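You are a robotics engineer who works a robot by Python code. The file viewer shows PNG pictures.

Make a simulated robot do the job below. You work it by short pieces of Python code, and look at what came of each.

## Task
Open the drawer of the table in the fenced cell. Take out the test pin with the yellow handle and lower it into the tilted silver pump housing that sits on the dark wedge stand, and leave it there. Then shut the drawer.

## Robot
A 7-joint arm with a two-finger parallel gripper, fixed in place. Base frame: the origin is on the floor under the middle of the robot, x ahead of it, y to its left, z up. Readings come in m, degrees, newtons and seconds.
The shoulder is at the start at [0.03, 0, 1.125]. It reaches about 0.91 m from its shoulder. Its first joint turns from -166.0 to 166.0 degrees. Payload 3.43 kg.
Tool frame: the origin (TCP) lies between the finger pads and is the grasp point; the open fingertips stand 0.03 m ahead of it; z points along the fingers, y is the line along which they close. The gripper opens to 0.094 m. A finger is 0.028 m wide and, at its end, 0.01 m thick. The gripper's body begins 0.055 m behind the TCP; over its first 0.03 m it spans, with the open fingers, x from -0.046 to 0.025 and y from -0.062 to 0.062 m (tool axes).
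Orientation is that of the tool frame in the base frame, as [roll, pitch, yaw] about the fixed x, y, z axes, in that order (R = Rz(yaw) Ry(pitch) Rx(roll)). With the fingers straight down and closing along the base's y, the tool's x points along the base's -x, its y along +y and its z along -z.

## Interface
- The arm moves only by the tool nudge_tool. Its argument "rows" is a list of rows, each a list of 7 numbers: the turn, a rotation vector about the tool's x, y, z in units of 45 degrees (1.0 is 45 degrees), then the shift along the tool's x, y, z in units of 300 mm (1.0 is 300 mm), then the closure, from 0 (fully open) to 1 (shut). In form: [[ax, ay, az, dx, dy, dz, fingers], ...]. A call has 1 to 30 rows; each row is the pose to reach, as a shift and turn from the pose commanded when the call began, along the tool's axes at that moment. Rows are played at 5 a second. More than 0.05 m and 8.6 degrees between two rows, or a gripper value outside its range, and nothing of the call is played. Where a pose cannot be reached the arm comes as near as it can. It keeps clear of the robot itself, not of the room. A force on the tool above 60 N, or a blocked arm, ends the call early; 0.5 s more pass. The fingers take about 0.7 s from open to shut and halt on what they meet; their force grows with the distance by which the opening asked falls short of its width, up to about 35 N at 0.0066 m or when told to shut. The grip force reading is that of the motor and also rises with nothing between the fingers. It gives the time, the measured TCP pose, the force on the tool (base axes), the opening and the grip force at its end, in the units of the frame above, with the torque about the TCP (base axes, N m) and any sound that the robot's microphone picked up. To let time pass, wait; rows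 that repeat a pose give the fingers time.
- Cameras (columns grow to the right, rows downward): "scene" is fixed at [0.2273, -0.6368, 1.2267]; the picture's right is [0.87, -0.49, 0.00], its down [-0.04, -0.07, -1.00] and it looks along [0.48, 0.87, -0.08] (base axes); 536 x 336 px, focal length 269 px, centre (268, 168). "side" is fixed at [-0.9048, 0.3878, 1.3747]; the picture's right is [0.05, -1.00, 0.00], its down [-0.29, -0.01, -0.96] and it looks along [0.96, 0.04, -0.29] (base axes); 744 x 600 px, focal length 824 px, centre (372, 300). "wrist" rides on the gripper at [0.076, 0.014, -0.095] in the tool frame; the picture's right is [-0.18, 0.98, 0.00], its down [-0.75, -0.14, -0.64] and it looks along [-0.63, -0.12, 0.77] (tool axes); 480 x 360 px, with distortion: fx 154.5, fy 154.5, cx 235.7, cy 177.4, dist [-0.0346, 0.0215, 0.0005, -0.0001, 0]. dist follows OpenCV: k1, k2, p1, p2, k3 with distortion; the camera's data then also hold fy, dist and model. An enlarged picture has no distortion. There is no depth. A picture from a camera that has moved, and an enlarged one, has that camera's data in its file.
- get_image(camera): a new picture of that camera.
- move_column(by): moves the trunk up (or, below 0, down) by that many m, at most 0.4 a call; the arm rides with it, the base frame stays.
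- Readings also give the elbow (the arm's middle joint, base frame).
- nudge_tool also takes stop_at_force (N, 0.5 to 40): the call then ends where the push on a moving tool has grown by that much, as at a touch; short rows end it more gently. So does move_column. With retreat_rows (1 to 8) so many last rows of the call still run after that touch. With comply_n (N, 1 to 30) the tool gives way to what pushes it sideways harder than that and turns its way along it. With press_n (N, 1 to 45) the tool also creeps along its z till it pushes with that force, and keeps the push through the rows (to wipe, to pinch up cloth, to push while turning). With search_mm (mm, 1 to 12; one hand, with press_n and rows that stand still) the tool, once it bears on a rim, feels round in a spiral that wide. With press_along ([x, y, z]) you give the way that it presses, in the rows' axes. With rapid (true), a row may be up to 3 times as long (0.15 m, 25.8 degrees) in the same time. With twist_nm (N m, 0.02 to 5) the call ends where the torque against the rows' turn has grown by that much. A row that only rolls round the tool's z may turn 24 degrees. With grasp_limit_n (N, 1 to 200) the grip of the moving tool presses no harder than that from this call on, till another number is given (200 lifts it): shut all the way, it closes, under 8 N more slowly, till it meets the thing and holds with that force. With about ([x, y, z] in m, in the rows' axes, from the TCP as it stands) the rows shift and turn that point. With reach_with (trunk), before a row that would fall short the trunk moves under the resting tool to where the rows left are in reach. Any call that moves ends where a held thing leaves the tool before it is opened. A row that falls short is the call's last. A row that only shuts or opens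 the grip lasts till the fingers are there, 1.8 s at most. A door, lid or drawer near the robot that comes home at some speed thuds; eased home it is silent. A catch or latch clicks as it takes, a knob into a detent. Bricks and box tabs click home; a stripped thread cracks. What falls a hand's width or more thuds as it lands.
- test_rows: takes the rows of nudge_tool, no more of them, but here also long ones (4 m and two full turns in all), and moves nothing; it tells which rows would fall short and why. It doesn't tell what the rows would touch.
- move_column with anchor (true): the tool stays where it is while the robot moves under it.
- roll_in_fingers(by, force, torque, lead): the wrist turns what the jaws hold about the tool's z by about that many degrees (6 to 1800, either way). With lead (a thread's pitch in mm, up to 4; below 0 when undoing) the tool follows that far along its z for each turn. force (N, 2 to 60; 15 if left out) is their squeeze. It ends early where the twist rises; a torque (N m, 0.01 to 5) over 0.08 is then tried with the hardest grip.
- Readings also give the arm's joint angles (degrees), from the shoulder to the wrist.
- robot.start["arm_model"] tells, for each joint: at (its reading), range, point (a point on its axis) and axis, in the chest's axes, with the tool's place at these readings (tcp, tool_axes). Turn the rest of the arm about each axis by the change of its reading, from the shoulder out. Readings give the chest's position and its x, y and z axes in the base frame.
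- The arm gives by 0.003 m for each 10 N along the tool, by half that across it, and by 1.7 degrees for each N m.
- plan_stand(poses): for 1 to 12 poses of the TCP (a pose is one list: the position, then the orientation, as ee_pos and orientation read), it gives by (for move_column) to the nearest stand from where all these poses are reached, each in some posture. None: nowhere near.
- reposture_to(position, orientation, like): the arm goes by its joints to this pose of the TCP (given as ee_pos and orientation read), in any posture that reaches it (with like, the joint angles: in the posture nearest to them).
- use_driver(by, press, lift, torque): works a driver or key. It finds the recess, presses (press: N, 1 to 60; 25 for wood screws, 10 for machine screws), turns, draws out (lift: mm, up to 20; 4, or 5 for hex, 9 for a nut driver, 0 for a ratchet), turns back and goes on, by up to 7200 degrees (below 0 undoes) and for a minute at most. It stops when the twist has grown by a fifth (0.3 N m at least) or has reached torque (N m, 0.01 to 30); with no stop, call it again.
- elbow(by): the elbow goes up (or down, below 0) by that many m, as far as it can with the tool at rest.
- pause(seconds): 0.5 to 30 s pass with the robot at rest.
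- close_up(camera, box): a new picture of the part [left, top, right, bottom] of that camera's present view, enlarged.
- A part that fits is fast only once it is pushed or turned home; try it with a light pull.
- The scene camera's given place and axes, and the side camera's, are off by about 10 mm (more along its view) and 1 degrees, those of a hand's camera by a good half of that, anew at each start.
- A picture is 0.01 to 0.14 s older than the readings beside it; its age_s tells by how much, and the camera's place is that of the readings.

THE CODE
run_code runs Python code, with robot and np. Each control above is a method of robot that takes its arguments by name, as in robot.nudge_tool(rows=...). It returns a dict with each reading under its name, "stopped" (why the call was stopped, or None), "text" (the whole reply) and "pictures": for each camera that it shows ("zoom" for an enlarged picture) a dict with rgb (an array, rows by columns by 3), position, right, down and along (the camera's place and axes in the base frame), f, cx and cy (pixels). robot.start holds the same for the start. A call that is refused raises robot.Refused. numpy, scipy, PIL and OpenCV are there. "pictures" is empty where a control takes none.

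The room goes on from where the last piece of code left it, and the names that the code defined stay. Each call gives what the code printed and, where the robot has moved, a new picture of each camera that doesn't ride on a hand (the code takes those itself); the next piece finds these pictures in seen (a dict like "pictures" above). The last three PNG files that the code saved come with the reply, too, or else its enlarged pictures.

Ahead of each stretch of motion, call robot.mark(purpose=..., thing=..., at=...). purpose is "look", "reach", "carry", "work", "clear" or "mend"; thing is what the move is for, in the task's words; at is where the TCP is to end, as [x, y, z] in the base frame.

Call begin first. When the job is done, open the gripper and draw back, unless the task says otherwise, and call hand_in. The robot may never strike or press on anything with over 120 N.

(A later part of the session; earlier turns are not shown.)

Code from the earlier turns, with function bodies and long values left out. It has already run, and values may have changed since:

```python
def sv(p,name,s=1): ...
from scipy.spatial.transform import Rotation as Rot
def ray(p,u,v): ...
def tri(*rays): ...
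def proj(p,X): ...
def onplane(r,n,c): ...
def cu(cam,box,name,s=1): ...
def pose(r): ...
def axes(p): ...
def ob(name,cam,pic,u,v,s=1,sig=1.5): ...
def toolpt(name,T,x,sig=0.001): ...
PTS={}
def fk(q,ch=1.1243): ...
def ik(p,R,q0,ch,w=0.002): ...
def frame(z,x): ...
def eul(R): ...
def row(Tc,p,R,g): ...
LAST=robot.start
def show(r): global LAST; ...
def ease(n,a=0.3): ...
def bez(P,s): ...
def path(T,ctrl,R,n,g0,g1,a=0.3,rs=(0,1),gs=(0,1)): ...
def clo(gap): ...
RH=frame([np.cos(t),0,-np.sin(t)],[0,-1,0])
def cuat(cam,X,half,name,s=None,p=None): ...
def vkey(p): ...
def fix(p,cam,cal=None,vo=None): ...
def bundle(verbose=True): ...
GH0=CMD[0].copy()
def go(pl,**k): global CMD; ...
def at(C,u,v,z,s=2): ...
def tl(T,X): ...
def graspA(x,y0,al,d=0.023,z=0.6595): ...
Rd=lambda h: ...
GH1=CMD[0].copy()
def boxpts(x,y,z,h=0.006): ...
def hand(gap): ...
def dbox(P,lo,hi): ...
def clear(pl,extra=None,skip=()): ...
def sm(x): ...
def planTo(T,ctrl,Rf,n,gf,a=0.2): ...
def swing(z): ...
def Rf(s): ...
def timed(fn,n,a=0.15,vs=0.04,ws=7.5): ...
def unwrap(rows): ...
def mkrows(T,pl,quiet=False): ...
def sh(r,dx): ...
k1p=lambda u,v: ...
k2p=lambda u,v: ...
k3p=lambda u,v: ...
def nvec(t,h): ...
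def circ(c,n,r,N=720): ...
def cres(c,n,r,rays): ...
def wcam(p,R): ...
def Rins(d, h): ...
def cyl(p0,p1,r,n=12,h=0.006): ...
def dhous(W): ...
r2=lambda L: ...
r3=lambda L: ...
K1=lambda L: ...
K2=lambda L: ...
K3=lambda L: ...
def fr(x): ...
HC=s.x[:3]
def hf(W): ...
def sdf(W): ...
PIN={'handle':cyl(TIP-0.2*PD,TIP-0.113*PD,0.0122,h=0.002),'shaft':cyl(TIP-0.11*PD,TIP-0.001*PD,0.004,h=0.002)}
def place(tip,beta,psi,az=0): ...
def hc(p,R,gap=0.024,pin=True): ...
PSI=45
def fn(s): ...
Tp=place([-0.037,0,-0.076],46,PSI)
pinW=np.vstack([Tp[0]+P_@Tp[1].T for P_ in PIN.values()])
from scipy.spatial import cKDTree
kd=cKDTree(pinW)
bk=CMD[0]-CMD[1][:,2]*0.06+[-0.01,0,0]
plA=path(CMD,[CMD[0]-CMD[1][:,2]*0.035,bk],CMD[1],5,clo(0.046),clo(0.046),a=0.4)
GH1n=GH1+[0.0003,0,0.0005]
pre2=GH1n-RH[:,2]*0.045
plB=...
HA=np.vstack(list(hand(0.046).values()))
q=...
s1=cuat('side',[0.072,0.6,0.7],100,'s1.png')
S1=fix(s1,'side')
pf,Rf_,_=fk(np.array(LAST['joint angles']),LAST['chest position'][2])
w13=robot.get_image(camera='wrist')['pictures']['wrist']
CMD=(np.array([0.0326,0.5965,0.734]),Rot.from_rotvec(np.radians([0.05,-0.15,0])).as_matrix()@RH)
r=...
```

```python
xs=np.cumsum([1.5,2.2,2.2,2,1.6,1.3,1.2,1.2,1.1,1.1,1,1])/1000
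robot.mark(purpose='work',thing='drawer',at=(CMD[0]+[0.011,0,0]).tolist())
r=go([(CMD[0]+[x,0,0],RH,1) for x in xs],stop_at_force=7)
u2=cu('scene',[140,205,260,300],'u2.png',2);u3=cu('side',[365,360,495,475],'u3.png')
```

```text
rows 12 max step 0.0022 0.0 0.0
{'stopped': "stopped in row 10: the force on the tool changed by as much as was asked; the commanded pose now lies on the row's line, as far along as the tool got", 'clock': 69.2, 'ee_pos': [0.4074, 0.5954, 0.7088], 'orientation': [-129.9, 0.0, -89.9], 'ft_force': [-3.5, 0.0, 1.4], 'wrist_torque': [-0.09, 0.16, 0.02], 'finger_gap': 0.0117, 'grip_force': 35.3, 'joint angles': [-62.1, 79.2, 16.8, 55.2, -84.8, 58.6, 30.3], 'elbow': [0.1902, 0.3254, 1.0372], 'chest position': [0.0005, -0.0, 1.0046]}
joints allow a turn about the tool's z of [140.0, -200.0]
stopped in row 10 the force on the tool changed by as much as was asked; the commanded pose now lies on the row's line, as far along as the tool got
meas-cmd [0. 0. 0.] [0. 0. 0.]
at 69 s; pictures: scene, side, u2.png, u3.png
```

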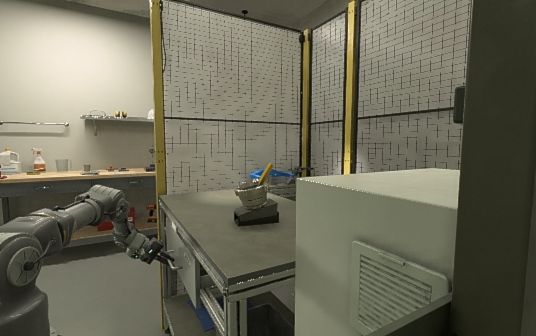

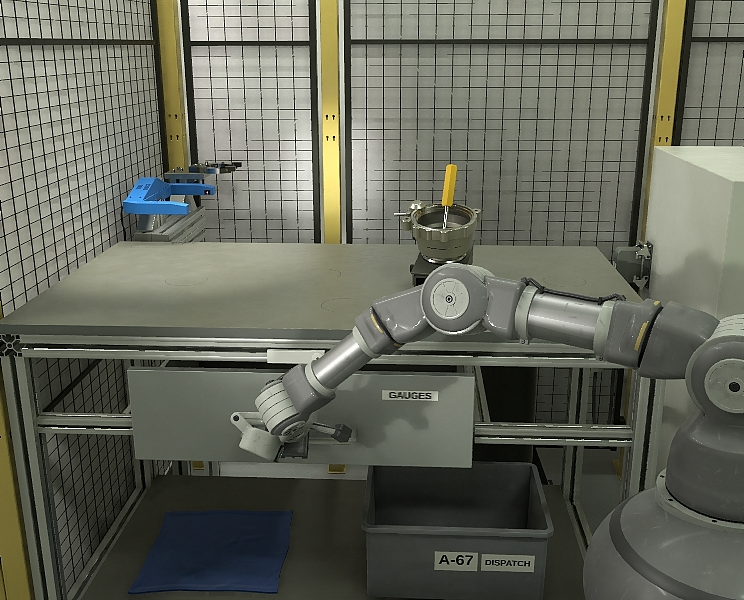

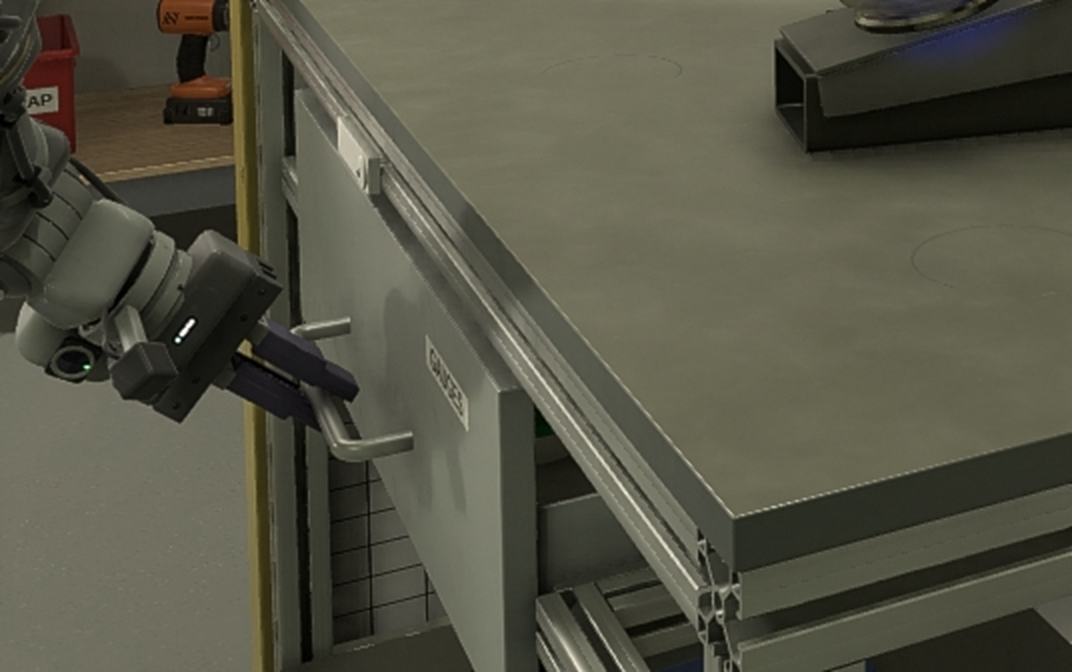

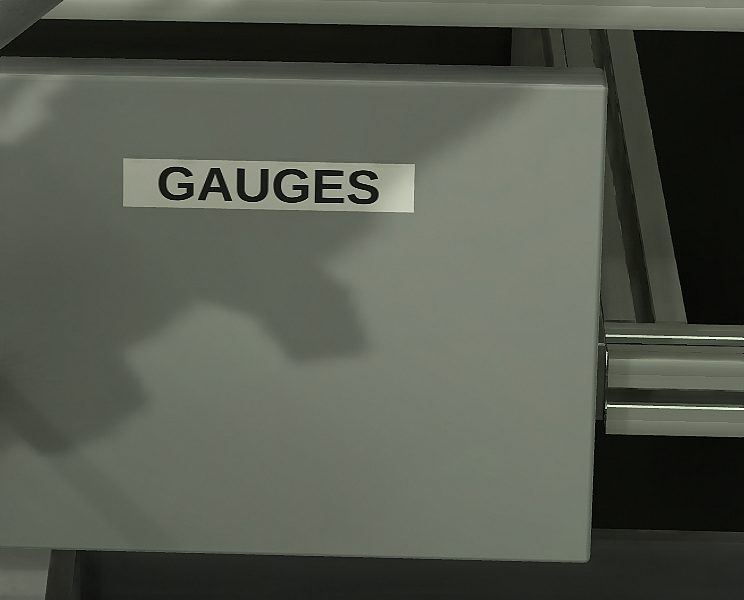

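```python
CMD=(CMD[0],RH.copy())
end=CMD[0]-RH[:,2]*0.17
robot.mark(purpose='clear',thing='drawer handle',at=end.tolist())
r=go([(CMD[0],RH,clo(0.032))]+path(CMD,[end],RH,8,clo(0.032),0,a=0.35,gs=(0.25,0.8)))
u4=cu('scene',[140,150,300,300],'u4.png',2);u5=cu('side',[265,335,390,400],'u5.png');u6=cuat('side',HC+[0,0,0.02],62,'u6.png')
```

```text
rows 9 max step 0.0327 0.0 0.0
{'stopped': None, 'clock': 72.0, 'ee_pos': [0.2784, 0.5949, 0.8178], 'orientation': [-129.8, 0.2, -90.0], 'ft_force': [0.3, 0.0, -0.3], 'wrist_torque': [0.01, 0.02, 0.0], 'finger_gap': 0.0937, 'grip_force': 0.1, 'joint angles': [-70.1, 61.5, 19.7, 74.3, -78.8, 68.3, 37.3], 'elbow': [0.1325, 0.3192, 1.1455], 'chest position': [0.0006, -0.0, 1.0046]}
joints allow a turn about the tool's z of [140.0, -210.0]
meas-cmd [ 1.2 -0.5 -0.3] [ 0.2 -0.2 -0. ]
at 72 s; pictures: scene, side, u4.png, u5.png, u6.png
```

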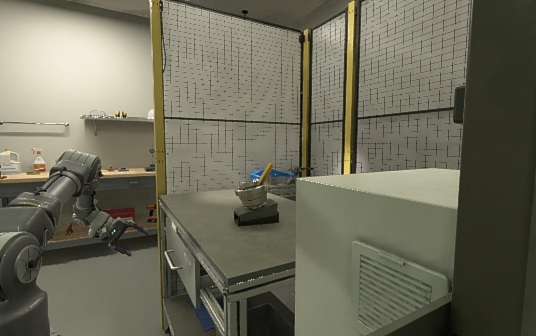

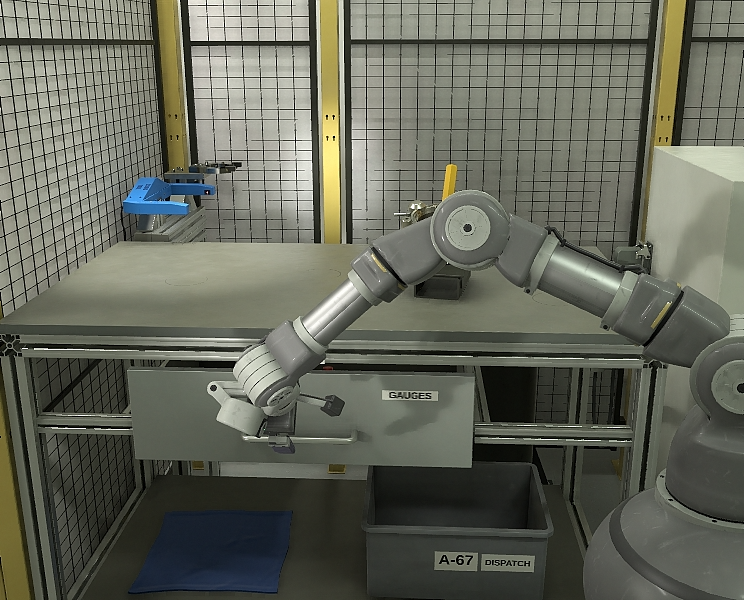

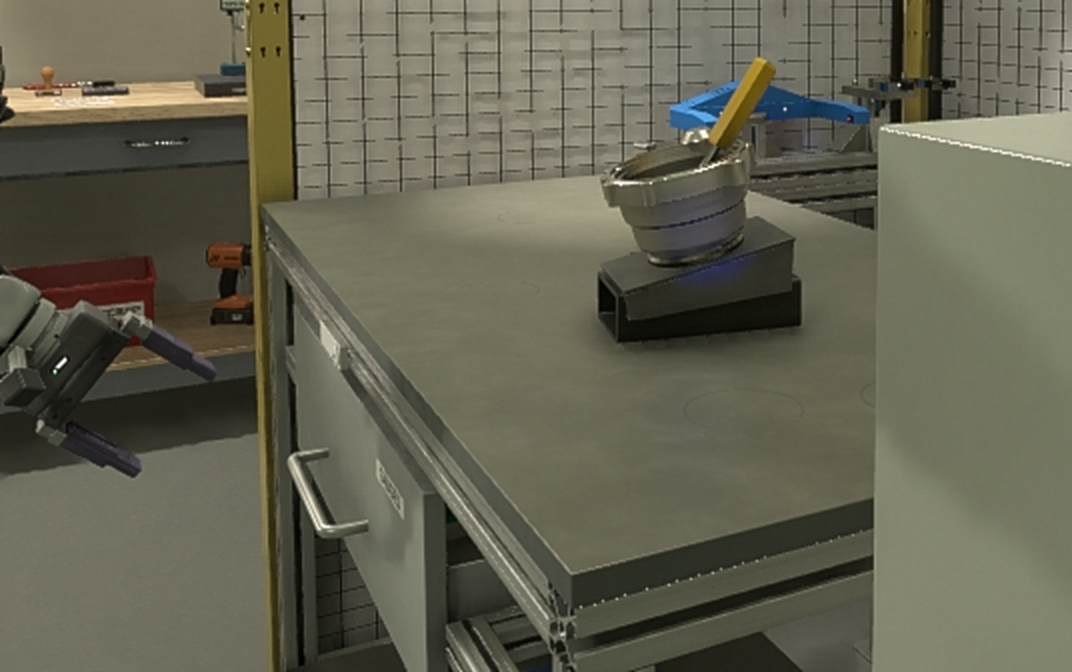

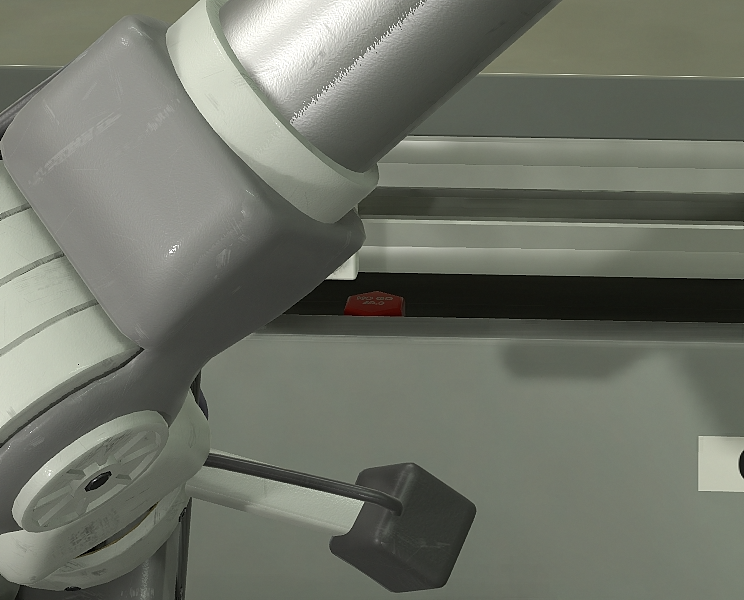

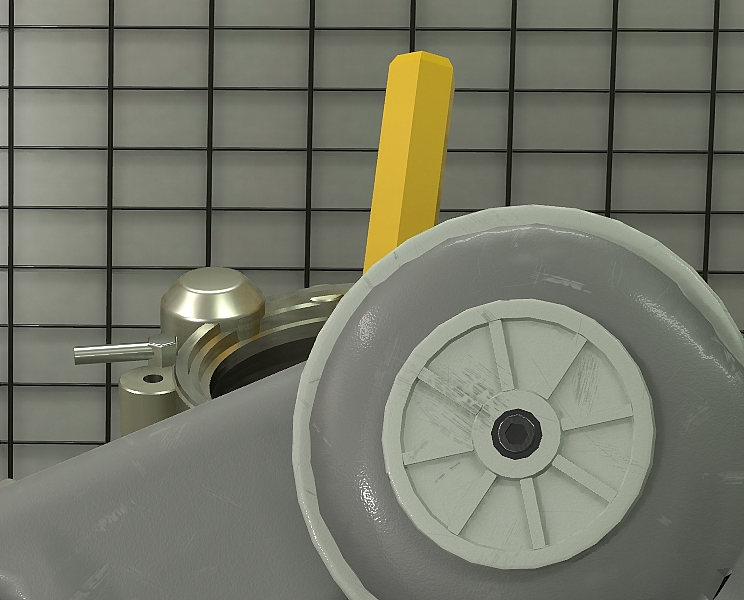

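Request:
hand_in()

```text
Handed in.
```

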